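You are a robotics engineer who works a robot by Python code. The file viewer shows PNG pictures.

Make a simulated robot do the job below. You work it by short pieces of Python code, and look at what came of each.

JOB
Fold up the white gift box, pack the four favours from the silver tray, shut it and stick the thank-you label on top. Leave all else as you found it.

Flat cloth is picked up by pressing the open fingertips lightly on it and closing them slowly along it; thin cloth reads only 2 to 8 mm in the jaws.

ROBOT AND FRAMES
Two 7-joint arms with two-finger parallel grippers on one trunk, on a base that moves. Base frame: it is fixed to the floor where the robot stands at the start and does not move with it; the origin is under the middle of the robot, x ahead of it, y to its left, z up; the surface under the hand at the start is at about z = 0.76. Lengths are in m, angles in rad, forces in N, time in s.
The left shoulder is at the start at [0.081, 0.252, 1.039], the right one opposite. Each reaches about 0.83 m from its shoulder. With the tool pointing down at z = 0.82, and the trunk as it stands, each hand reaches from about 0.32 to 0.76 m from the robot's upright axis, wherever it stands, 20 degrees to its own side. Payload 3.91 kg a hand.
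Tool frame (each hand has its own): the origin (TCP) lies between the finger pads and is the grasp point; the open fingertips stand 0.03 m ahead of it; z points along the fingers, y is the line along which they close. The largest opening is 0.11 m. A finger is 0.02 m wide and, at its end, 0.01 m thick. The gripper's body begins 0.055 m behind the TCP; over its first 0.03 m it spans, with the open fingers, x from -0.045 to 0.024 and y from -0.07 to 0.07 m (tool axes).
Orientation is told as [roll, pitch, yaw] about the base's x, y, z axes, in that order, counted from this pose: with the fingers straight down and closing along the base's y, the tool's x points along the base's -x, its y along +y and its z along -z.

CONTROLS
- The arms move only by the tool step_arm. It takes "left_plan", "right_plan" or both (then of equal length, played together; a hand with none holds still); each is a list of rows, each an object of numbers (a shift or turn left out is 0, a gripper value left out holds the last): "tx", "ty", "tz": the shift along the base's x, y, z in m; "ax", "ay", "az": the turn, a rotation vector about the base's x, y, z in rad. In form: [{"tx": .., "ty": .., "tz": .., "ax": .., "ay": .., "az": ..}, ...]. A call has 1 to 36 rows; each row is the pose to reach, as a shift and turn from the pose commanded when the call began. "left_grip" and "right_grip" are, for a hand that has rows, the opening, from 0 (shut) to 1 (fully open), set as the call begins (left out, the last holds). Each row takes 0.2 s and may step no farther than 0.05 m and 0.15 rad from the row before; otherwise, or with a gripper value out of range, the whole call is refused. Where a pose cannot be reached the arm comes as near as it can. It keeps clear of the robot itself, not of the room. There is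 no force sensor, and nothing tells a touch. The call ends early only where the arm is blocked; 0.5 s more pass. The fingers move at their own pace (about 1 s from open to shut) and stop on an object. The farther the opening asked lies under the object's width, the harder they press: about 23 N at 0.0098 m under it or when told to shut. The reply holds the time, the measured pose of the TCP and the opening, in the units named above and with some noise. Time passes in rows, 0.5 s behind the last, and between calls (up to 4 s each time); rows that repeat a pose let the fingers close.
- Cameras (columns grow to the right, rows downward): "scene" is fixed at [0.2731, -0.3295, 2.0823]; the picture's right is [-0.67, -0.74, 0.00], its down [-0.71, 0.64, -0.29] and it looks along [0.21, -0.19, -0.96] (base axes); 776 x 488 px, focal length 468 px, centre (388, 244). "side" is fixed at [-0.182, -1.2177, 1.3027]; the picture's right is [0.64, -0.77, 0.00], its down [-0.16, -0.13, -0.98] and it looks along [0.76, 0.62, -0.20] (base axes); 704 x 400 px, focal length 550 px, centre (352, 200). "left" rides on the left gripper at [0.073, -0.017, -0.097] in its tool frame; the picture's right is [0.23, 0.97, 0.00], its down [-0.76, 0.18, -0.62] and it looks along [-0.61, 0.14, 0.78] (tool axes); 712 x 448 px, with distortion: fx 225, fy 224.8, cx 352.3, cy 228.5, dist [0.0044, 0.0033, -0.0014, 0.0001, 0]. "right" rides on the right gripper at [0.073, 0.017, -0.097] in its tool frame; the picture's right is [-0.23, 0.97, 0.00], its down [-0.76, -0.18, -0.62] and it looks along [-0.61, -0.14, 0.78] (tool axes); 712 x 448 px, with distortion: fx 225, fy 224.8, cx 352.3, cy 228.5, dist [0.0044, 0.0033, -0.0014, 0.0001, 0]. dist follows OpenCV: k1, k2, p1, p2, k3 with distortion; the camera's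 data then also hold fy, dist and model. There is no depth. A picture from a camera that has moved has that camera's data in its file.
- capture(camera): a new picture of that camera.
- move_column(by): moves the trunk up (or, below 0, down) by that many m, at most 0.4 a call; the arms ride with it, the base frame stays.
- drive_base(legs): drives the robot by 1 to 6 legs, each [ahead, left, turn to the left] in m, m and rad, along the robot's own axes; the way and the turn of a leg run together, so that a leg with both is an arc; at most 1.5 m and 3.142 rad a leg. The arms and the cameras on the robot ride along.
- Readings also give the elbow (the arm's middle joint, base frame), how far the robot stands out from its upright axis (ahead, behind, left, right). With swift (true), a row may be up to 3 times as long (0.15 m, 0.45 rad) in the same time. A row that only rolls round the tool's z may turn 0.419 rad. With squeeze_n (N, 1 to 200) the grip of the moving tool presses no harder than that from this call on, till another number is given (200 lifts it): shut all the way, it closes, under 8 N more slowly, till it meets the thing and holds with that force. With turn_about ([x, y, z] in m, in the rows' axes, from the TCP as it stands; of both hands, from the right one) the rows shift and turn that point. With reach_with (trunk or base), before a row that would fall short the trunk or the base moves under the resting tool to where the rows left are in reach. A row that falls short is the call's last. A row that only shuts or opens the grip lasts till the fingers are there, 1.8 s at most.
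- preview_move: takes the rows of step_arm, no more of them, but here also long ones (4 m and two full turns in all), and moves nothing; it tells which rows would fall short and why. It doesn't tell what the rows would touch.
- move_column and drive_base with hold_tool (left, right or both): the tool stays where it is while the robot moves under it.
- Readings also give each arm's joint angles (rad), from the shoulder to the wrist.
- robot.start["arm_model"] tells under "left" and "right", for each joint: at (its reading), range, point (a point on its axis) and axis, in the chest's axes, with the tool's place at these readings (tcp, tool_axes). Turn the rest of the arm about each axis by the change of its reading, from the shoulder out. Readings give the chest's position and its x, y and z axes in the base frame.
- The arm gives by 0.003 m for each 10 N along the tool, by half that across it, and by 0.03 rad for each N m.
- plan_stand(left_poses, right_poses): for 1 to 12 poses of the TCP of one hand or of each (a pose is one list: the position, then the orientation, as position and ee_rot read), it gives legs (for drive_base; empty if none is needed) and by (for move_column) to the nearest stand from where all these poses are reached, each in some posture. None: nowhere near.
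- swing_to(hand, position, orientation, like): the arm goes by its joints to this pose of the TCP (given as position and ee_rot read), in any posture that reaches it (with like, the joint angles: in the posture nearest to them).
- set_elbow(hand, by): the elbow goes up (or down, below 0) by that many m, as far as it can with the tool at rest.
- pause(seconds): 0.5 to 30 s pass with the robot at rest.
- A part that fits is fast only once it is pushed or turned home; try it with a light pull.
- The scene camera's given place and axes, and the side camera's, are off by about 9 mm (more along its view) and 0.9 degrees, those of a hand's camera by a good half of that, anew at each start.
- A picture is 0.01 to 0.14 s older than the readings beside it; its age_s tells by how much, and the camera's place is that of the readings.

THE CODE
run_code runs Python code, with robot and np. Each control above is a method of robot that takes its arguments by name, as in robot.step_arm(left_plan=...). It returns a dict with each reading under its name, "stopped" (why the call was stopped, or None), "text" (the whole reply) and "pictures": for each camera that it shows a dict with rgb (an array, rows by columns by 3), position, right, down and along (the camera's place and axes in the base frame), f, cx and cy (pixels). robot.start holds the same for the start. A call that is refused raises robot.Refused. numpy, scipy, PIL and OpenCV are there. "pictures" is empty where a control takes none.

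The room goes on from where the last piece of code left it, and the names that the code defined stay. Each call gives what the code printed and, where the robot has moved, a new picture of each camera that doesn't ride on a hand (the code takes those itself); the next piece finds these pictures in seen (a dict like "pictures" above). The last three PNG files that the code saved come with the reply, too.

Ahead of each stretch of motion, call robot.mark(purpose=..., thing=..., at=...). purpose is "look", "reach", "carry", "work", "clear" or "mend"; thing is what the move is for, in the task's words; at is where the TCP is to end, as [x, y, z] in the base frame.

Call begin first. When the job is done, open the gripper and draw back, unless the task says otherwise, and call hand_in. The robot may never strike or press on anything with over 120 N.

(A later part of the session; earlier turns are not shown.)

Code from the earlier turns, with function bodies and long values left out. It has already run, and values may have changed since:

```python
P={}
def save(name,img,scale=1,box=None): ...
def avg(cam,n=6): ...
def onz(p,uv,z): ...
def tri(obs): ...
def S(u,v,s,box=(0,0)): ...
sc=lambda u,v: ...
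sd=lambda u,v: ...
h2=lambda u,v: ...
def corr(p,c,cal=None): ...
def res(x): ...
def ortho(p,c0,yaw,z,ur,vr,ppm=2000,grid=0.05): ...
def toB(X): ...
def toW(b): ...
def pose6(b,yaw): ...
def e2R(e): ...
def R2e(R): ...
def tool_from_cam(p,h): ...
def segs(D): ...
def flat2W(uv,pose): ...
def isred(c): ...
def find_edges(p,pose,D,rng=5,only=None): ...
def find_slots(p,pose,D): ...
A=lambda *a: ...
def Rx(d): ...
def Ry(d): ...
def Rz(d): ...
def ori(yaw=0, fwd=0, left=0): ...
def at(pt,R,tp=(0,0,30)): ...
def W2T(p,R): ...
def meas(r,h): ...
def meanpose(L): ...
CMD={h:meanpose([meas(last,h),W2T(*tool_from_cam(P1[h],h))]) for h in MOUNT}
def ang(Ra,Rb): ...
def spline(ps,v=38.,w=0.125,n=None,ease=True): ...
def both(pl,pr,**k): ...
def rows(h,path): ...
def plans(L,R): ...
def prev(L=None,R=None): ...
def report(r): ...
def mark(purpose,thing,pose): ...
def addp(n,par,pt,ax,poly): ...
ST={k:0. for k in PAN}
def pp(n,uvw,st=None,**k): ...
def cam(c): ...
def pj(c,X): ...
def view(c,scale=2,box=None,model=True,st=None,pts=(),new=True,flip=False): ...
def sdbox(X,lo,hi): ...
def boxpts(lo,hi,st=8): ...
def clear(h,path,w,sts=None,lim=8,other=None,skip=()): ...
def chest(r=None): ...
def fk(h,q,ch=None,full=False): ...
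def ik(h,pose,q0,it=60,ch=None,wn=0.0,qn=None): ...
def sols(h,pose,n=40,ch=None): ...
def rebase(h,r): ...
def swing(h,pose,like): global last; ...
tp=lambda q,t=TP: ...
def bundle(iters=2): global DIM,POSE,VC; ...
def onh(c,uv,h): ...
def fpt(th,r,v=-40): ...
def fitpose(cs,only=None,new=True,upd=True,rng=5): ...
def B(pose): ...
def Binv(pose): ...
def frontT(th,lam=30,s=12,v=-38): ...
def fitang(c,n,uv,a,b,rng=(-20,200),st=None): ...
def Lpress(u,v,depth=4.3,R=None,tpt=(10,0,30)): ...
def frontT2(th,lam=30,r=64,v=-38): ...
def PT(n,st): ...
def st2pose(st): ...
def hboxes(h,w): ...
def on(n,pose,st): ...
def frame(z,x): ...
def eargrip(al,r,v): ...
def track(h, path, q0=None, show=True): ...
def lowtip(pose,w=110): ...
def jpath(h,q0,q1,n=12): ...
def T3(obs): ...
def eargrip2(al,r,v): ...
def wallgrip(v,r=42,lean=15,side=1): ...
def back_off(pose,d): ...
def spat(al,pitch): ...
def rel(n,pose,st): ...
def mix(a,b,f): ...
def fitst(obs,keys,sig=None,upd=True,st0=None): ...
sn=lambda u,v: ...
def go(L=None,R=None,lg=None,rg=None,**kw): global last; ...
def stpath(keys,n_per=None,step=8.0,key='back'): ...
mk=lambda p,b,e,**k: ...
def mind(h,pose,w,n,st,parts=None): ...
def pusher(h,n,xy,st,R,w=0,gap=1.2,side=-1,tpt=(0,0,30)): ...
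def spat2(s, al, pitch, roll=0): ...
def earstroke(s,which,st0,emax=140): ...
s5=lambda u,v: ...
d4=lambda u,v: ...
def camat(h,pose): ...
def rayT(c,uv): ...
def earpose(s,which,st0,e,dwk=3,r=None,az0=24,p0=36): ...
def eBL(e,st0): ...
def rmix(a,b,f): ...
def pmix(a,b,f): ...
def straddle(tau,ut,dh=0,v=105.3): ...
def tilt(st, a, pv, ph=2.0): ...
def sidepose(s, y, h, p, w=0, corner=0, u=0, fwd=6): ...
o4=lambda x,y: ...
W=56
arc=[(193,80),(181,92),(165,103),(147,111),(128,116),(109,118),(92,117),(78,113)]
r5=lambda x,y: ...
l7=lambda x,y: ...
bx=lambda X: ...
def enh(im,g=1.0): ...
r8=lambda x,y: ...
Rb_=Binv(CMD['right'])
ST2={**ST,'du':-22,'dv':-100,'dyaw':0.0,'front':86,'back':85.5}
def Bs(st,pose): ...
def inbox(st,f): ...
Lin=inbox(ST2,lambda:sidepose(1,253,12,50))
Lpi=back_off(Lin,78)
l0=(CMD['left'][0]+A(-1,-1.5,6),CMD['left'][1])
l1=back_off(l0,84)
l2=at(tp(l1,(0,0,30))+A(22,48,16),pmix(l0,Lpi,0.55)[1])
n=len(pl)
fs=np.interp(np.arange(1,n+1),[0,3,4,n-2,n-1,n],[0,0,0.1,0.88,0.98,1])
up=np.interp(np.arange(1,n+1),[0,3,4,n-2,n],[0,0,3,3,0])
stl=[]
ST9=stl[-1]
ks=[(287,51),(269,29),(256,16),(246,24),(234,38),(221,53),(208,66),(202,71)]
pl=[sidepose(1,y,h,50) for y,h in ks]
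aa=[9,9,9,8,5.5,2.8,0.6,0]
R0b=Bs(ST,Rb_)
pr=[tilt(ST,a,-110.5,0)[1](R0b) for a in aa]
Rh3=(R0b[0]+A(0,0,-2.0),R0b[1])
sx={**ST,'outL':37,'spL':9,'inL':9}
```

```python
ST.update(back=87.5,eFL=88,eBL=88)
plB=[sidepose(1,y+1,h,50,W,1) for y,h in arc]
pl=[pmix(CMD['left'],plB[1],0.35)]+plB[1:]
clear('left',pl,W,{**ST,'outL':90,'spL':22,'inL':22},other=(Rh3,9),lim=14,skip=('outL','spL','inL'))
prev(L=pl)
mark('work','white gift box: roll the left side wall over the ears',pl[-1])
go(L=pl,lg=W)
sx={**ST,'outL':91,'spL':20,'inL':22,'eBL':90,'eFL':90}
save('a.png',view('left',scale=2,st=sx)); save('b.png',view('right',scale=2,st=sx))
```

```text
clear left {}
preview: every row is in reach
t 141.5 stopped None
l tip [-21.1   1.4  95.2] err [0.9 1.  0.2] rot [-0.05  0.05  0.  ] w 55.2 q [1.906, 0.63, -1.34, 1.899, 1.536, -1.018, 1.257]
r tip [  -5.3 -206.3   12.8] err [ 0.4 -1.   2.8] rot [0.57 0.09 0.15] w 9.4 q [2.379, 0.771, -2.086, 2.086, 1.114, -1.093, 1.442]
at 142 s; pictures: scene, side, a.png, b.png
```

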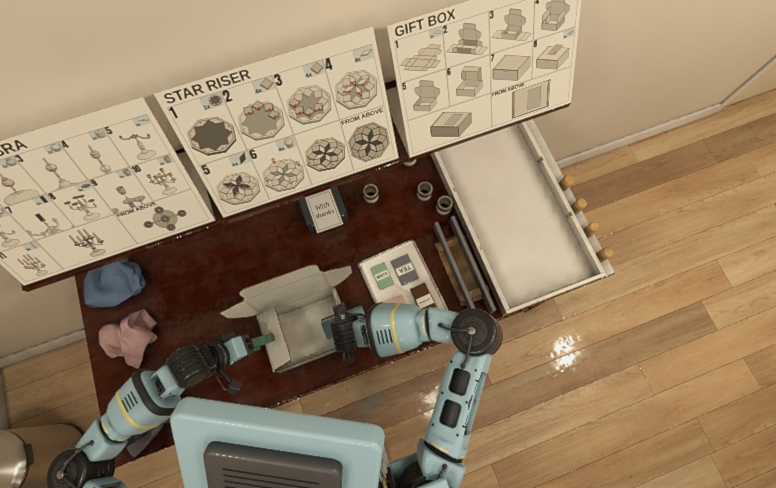

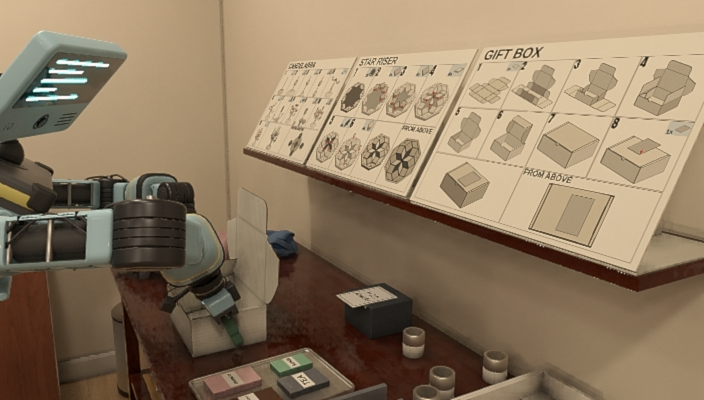

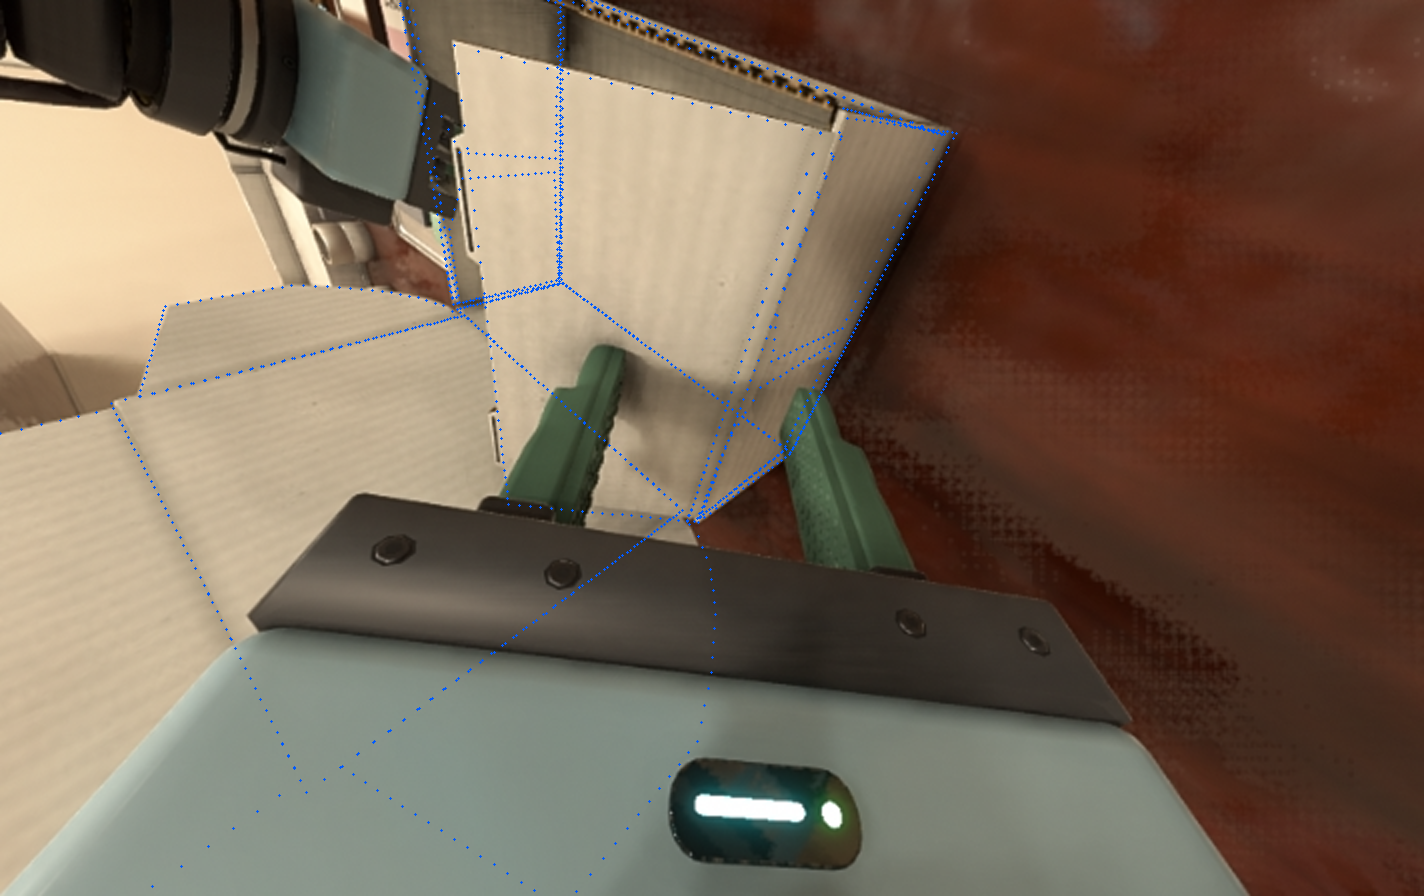

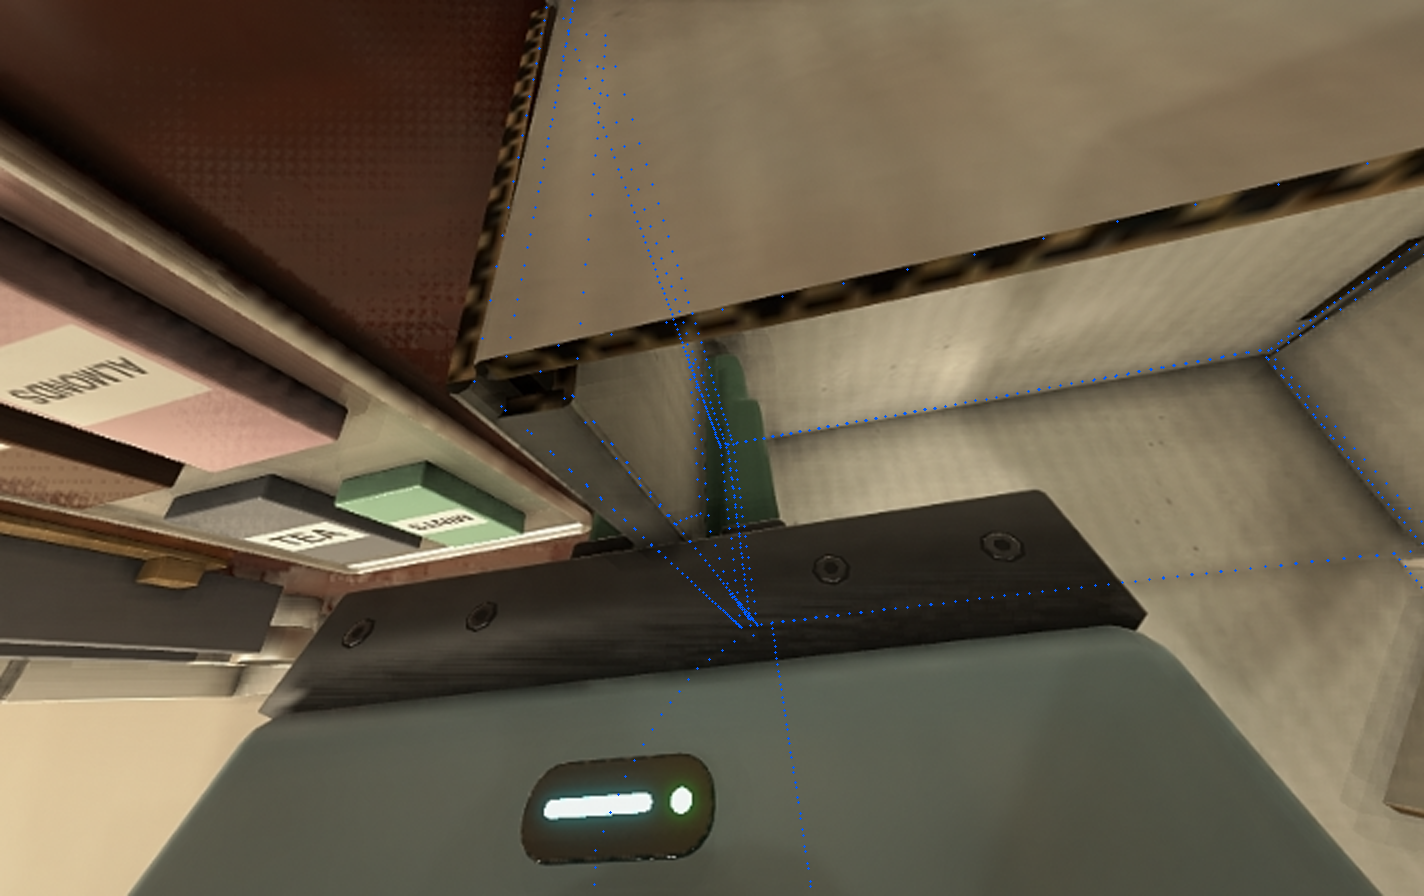

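```python
ST.update(outL=90,eBL=90,eFL=90)
W=55.2
ks=[(117,67,52,0,6),(110.3,58,57,0,7),(109.7,54,64,0,8),(109.7,51,71,0,10),(109.7,47,78,1,12),(109.7,42,84,2,14),(109.8,35,88,4,16.5),(110,26,90,7,19),(110,17,90,10,21),(110,12,90,12,22)]
pl=[sidepose(1,y,h,p,W,-1,u=u,fwd=f) for y,h,p,u,f in ks]
clear('left',pl,W,{**ST,'spL':70,'inL':70},other=(Rh3,9),lim=14,skip=('spL','inL'))
prev(L=pl)
mark('work','white gift box: turn the left inner wall down',pl[-1])
go(L=pl)
sx={**ST,'spL':71,'inL':71}
save('a.png',view('left',scale=2,st=sx)); save('b.png',view('right',scale=2,st=sx))
```

```text
clear left {('tip+', 'eFL'): (4.1, 2), ('tip+', 'eBL'): (4.8, 5), ('tip+', 'outL'): (0.6, 2), ('fin+', 'outL'): (1.5, 9), ('fin+', 'eFL'): (5.0, 9), ('fin+', 'eBL'): (5.0, 9), ('tip+', 'base'): (7.3, 9), ('tip+', 'table'): (8.1, 9), ('tip-', 'base'): (7.2, 9), ('tip-', 'table'): (8.1, 9), ('body', 'eFL'): (5.4, 9), ('body', 'outL'): (1.9, 9)}
preview: every row is in reach
t 143.9 stopped None
l tip [-10.4 -17.5  13. ] err [-0.2  0.2  1.1] rot [-0.15  0.33 -0.08] w 56.3 q [2.094, 0.204, -1.723, 1.761, 1.107, -1.433, 1.635]
r tip [  -5.6 -205.3   11.9] err [0.1 0.1 2. ] rot [ 0.44 -0.01  0.16] w 9.4 q [2.379, 0.766, -2.086, 2.087, 1.108, -1.098, 1.449]
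at 144 s; pictures: scene, side, a.png, b.png
```

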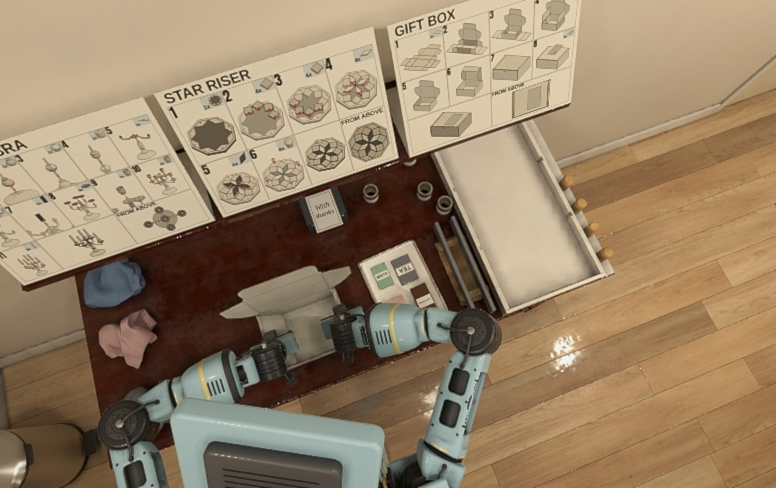

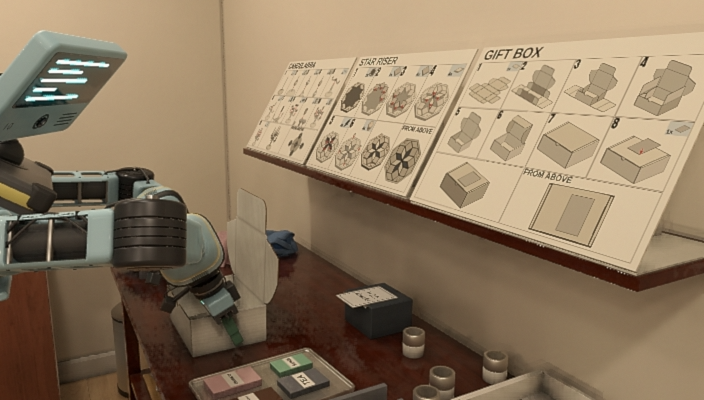

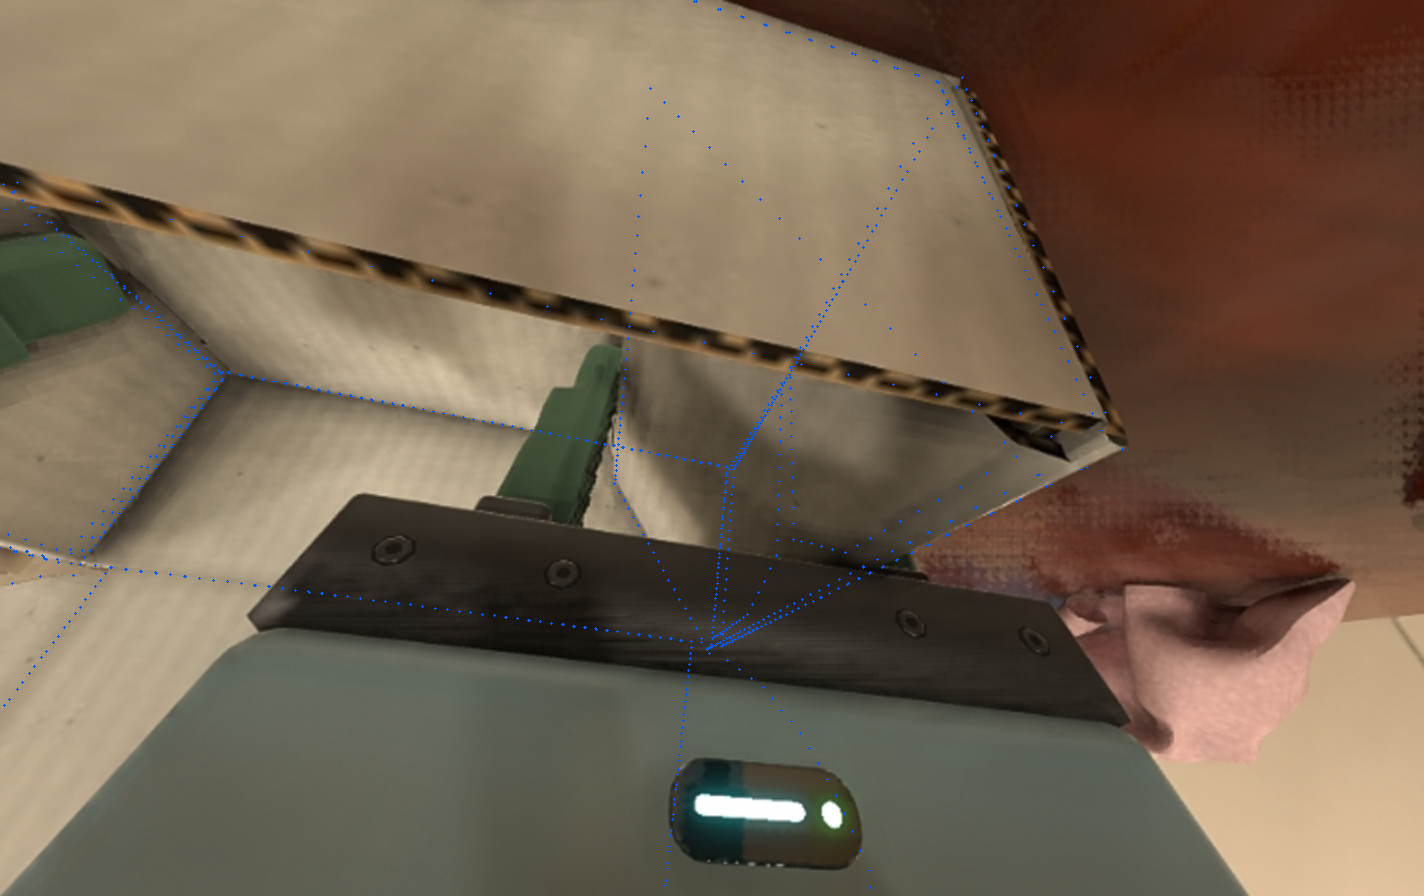

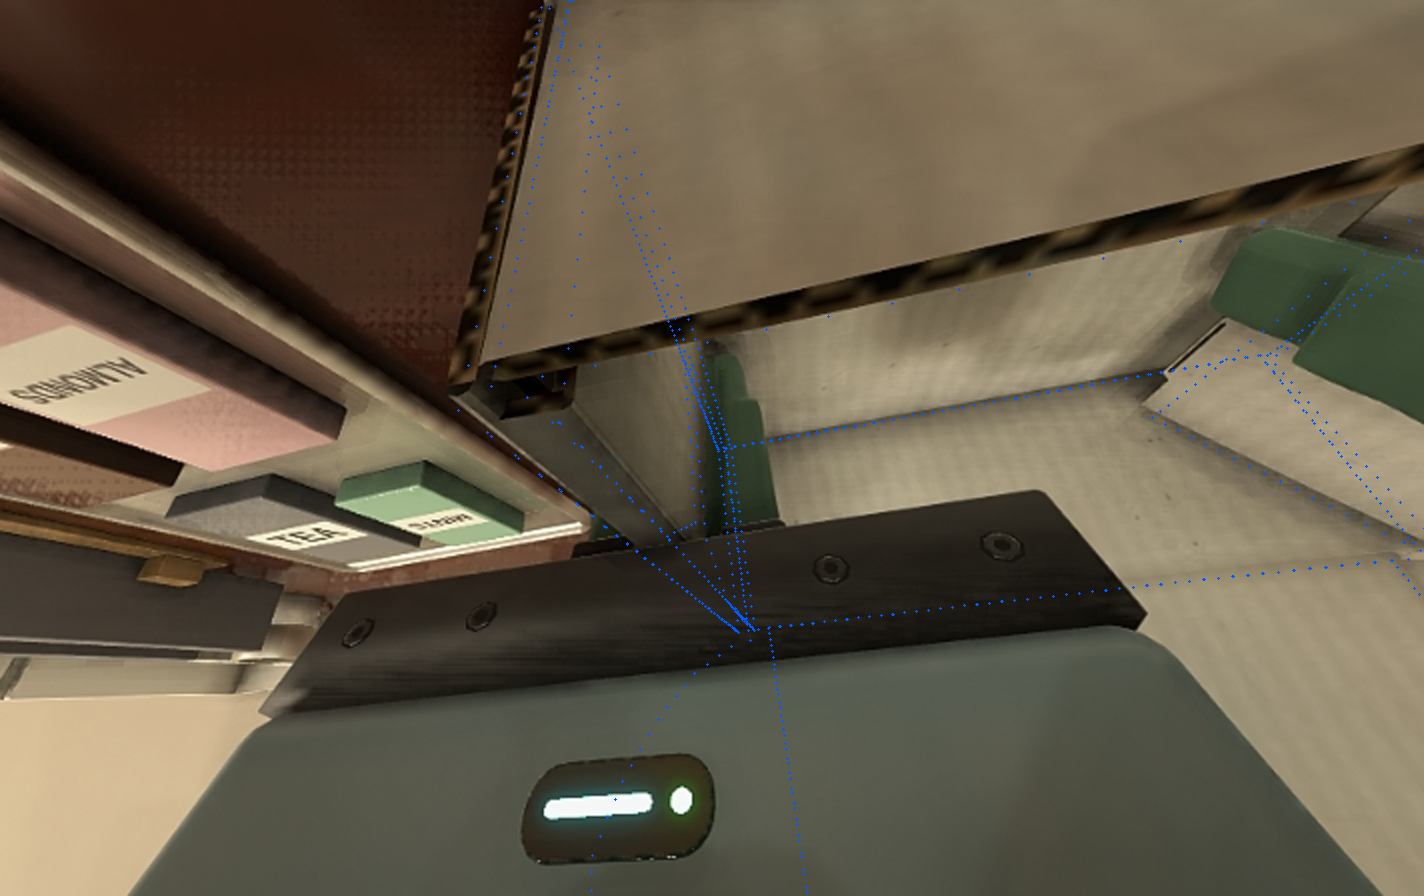

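```python
f=lambda w,y=110.2,h=12,p=90.3: sidepose(1,y,h,p,w,-1,u=12,fwd=22)
pl=[f(50),f(42),f(34),f(27,h=11.5)]
mark('work','white gift box: press the left inner wall home',f(9))
go(L=pl,lg=0,squeeze_n=10)
pl=[f(18,110.4,11),f(9,110.8,11),f(9,111.2,11)]
go(L=pl,lg=0,squeeze_n=200)
sx={**ST,'spL':80,'inL':100}
P['right']=avg('right',8); P['left']=avg('left',8)
save('a.png',view('left',scale=2,st=sx,new=False)); save('b.png',enh(P['right']['rgb'][110:210,600:712]),10)
```

```text
t 145.2 stopped None
l tip [-8.7 -4.5 12. ] err [ 1.3 -1.1  0.6] rot [-0.12  0.09 -0.17] w 36.2 q [2.093, 0.244, -1.724, 1.794, 1.096, -1.431, 1.627]
r tip [  -5.8 -203.8   12.3] err [-0.2  1.6  2.3] rot [ 0.56 -0.11  0.18] w 9.4 q [2.379, 0.766, -2.086, 2.087, 1.107, -1.096, 1.45]
t 146.3 stopped None
l tip [-9.3  4.3 13. ] err [ 0.8 -2.3  2.1] rot [-0.32  0.23  0.16] w 8.8 q [2.094, 0.272, -1.721, 1.817, 1.094, -1.435, 1.625]
r tip [  -5.  -204.7   12.3] err [0.7 0.8 2.4] rot [ 0.4  -0.05  0.06] w 9.4 q [2.379, 0.766, -2.086, 2.086, 1.108, -1.1, 1.449]
at 146 s; pictures: scene, side, a.png, b.png
```

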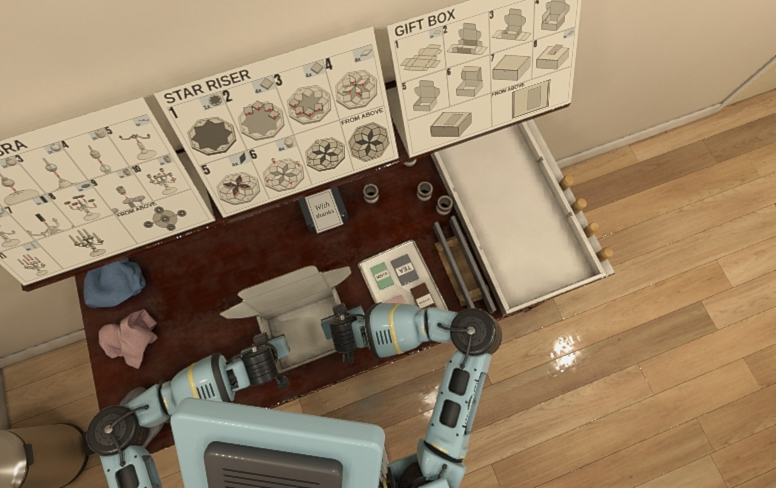

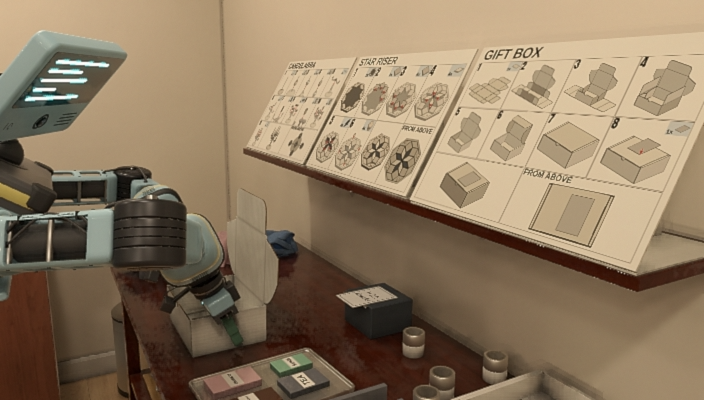

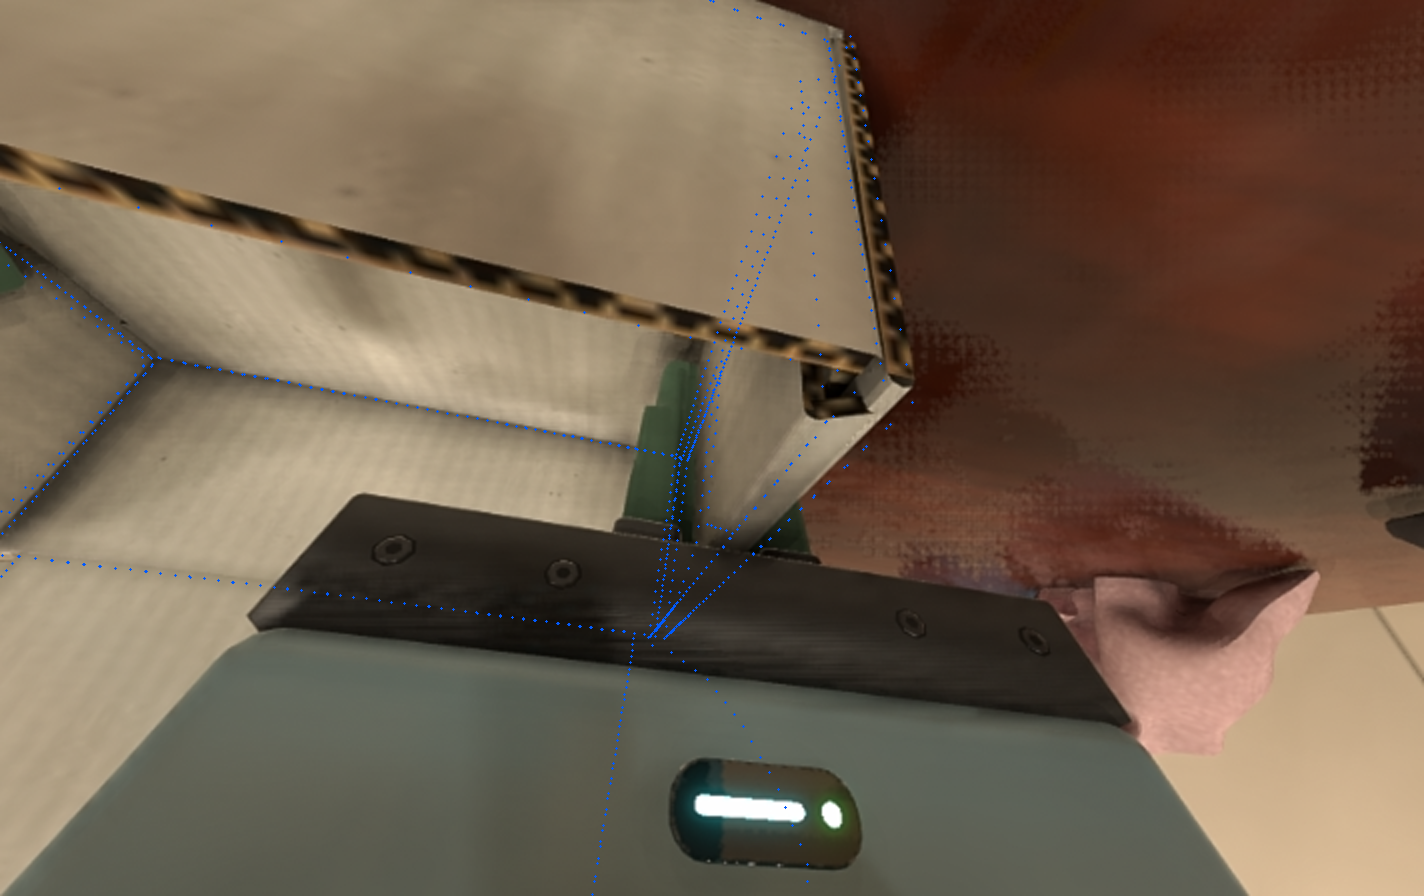

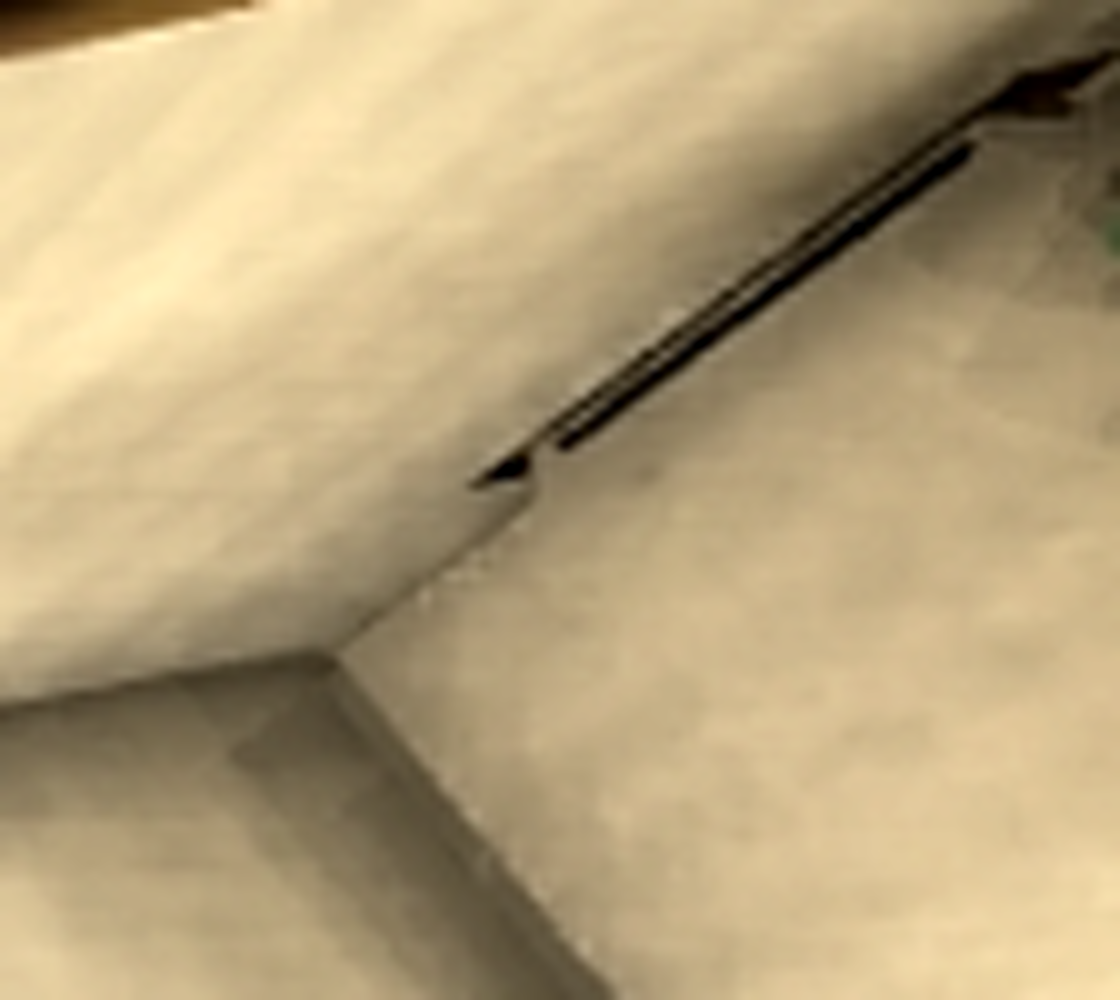

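```python
pl=[f(9,110.2,7),f(9,109.8,3),f(9,109.8,-0.8)]
mark('work','white gift box: press the left wall top down so the tabs click',pl[-1])
go(L=pl,lg=0,squeeze_n=10)
sx={**ST,'spL':87,'inL':93}
P['right']=avg('right',8); P['left']=avg('left',8)
save('a.png',P['left']['rgb'],8,(300,150,490,290)); save('b.png',enh(P['right']['rgb'][110:210,600:712]),10)
```

```text
t 147.3 stopped None
l tip [-10.4   5.4   9.5] err [-0.2  0.  10.4] rot [-0.03  0.35  0.39] w 9.6 q [2.089, 0.264, -1.733, 1.805, 1.094, -1.429, 1.628]
r tip [  -4.9 -204.5   12.3] err [0.7 1.  2.3] rot [ 0.39 -0.05  0.09] w 9.4 q [2.372, 0.764, -2.089, 2.08, 1.105, -1.094, 1.447]
at 147 s; pictures: scene, side, a.png, b.png
```

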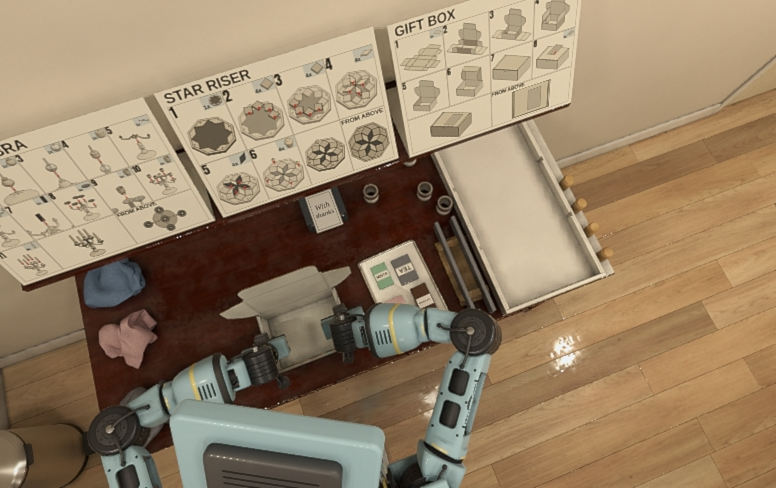

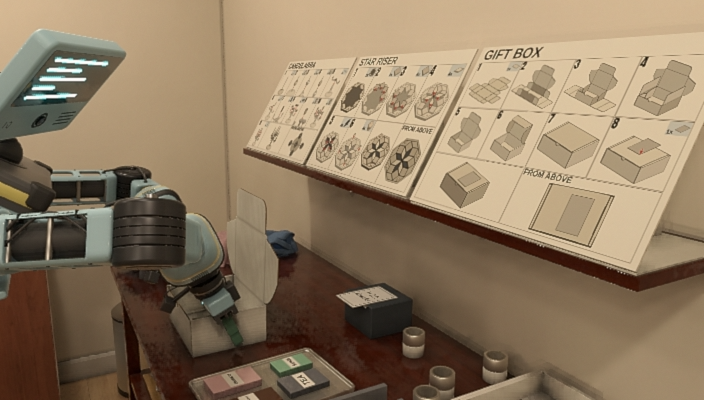

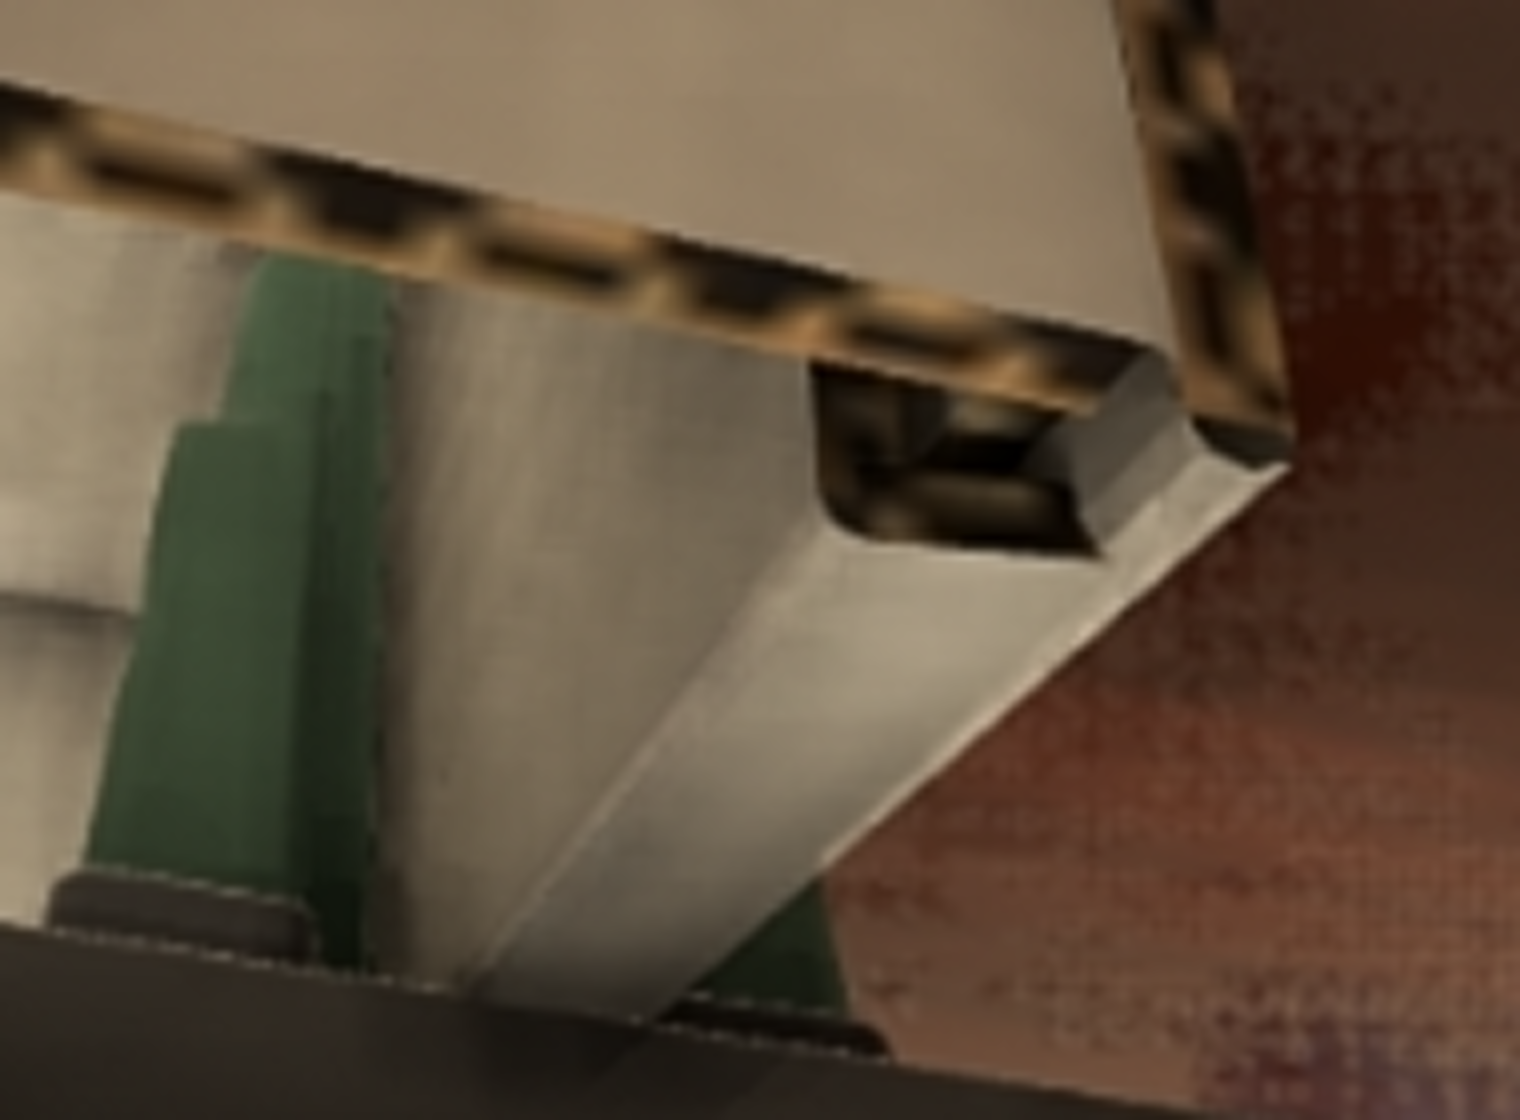

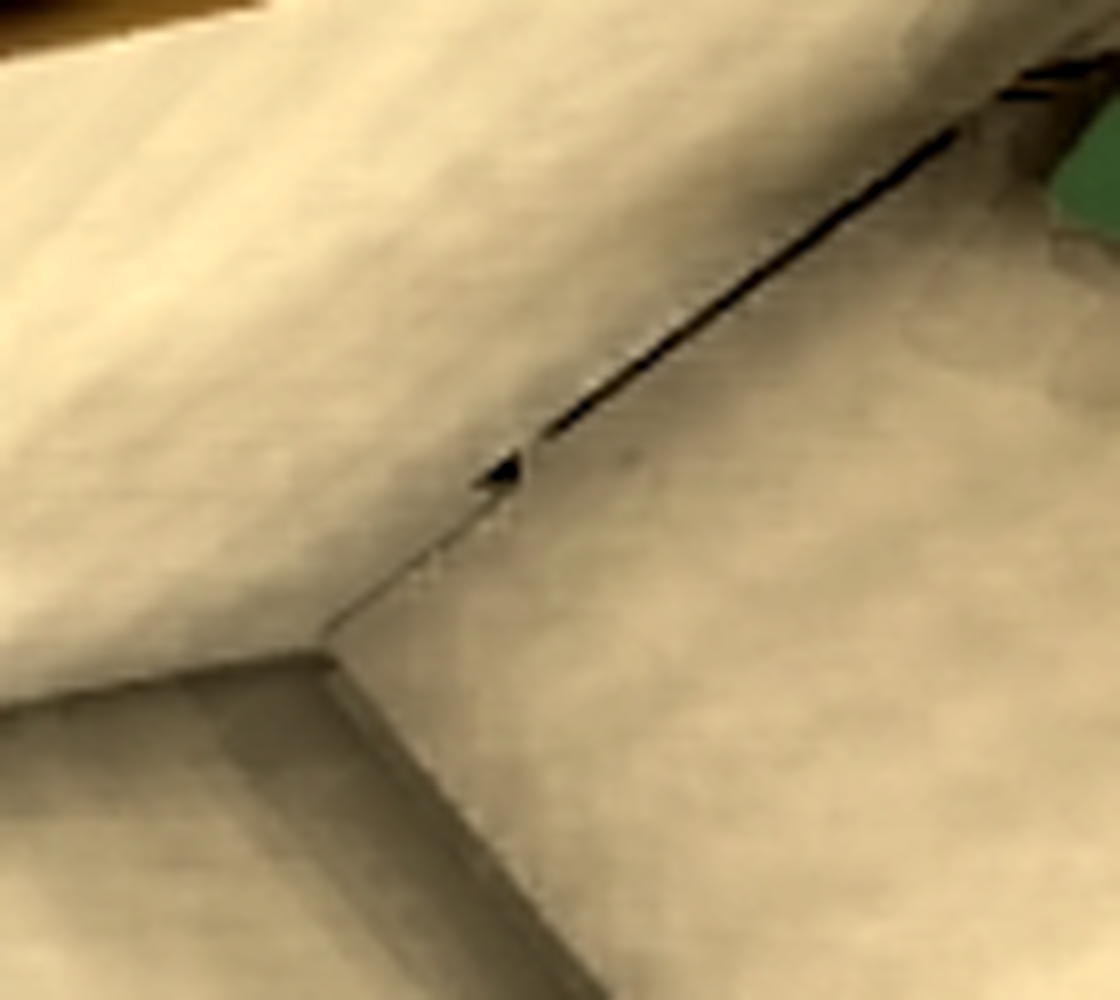

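```python
pl=[f(9,109.8,-3),f(9,109.8,-4.8)]
go(L=pl)
P['right']=avg('right',8); P['left']=avg('left',8)
save('a.png',P['left']['rgb'],8,(300,150,490,290)); save('b.png',enh(P['right']['rgb'][110:210,600:712]),10)
save('c.png',enh(P['left']['rgb'][110:210,0:112]),10)
```

```text
t 147.8 stopped None
l tip [-9.7  4.6  9.6] err [ 0.5 -0.8 14.5] rot [0.08 0.46 0.33] w 9.5 q [2.087, 0.264, -1.731, 1.801, 1.094, -1.429, 1.625]
r tip [  -4.9 -204.5   12.3] err [0.7 1.  2.3] rot [ 0.39 -0.05  0.08] w 9.4 q [2.372, 0.764, -2.089, 2.08, 1.107, -1.093, 1.445]
at 148 s; pictures: scene, side, a.png, b.png, c.png
```

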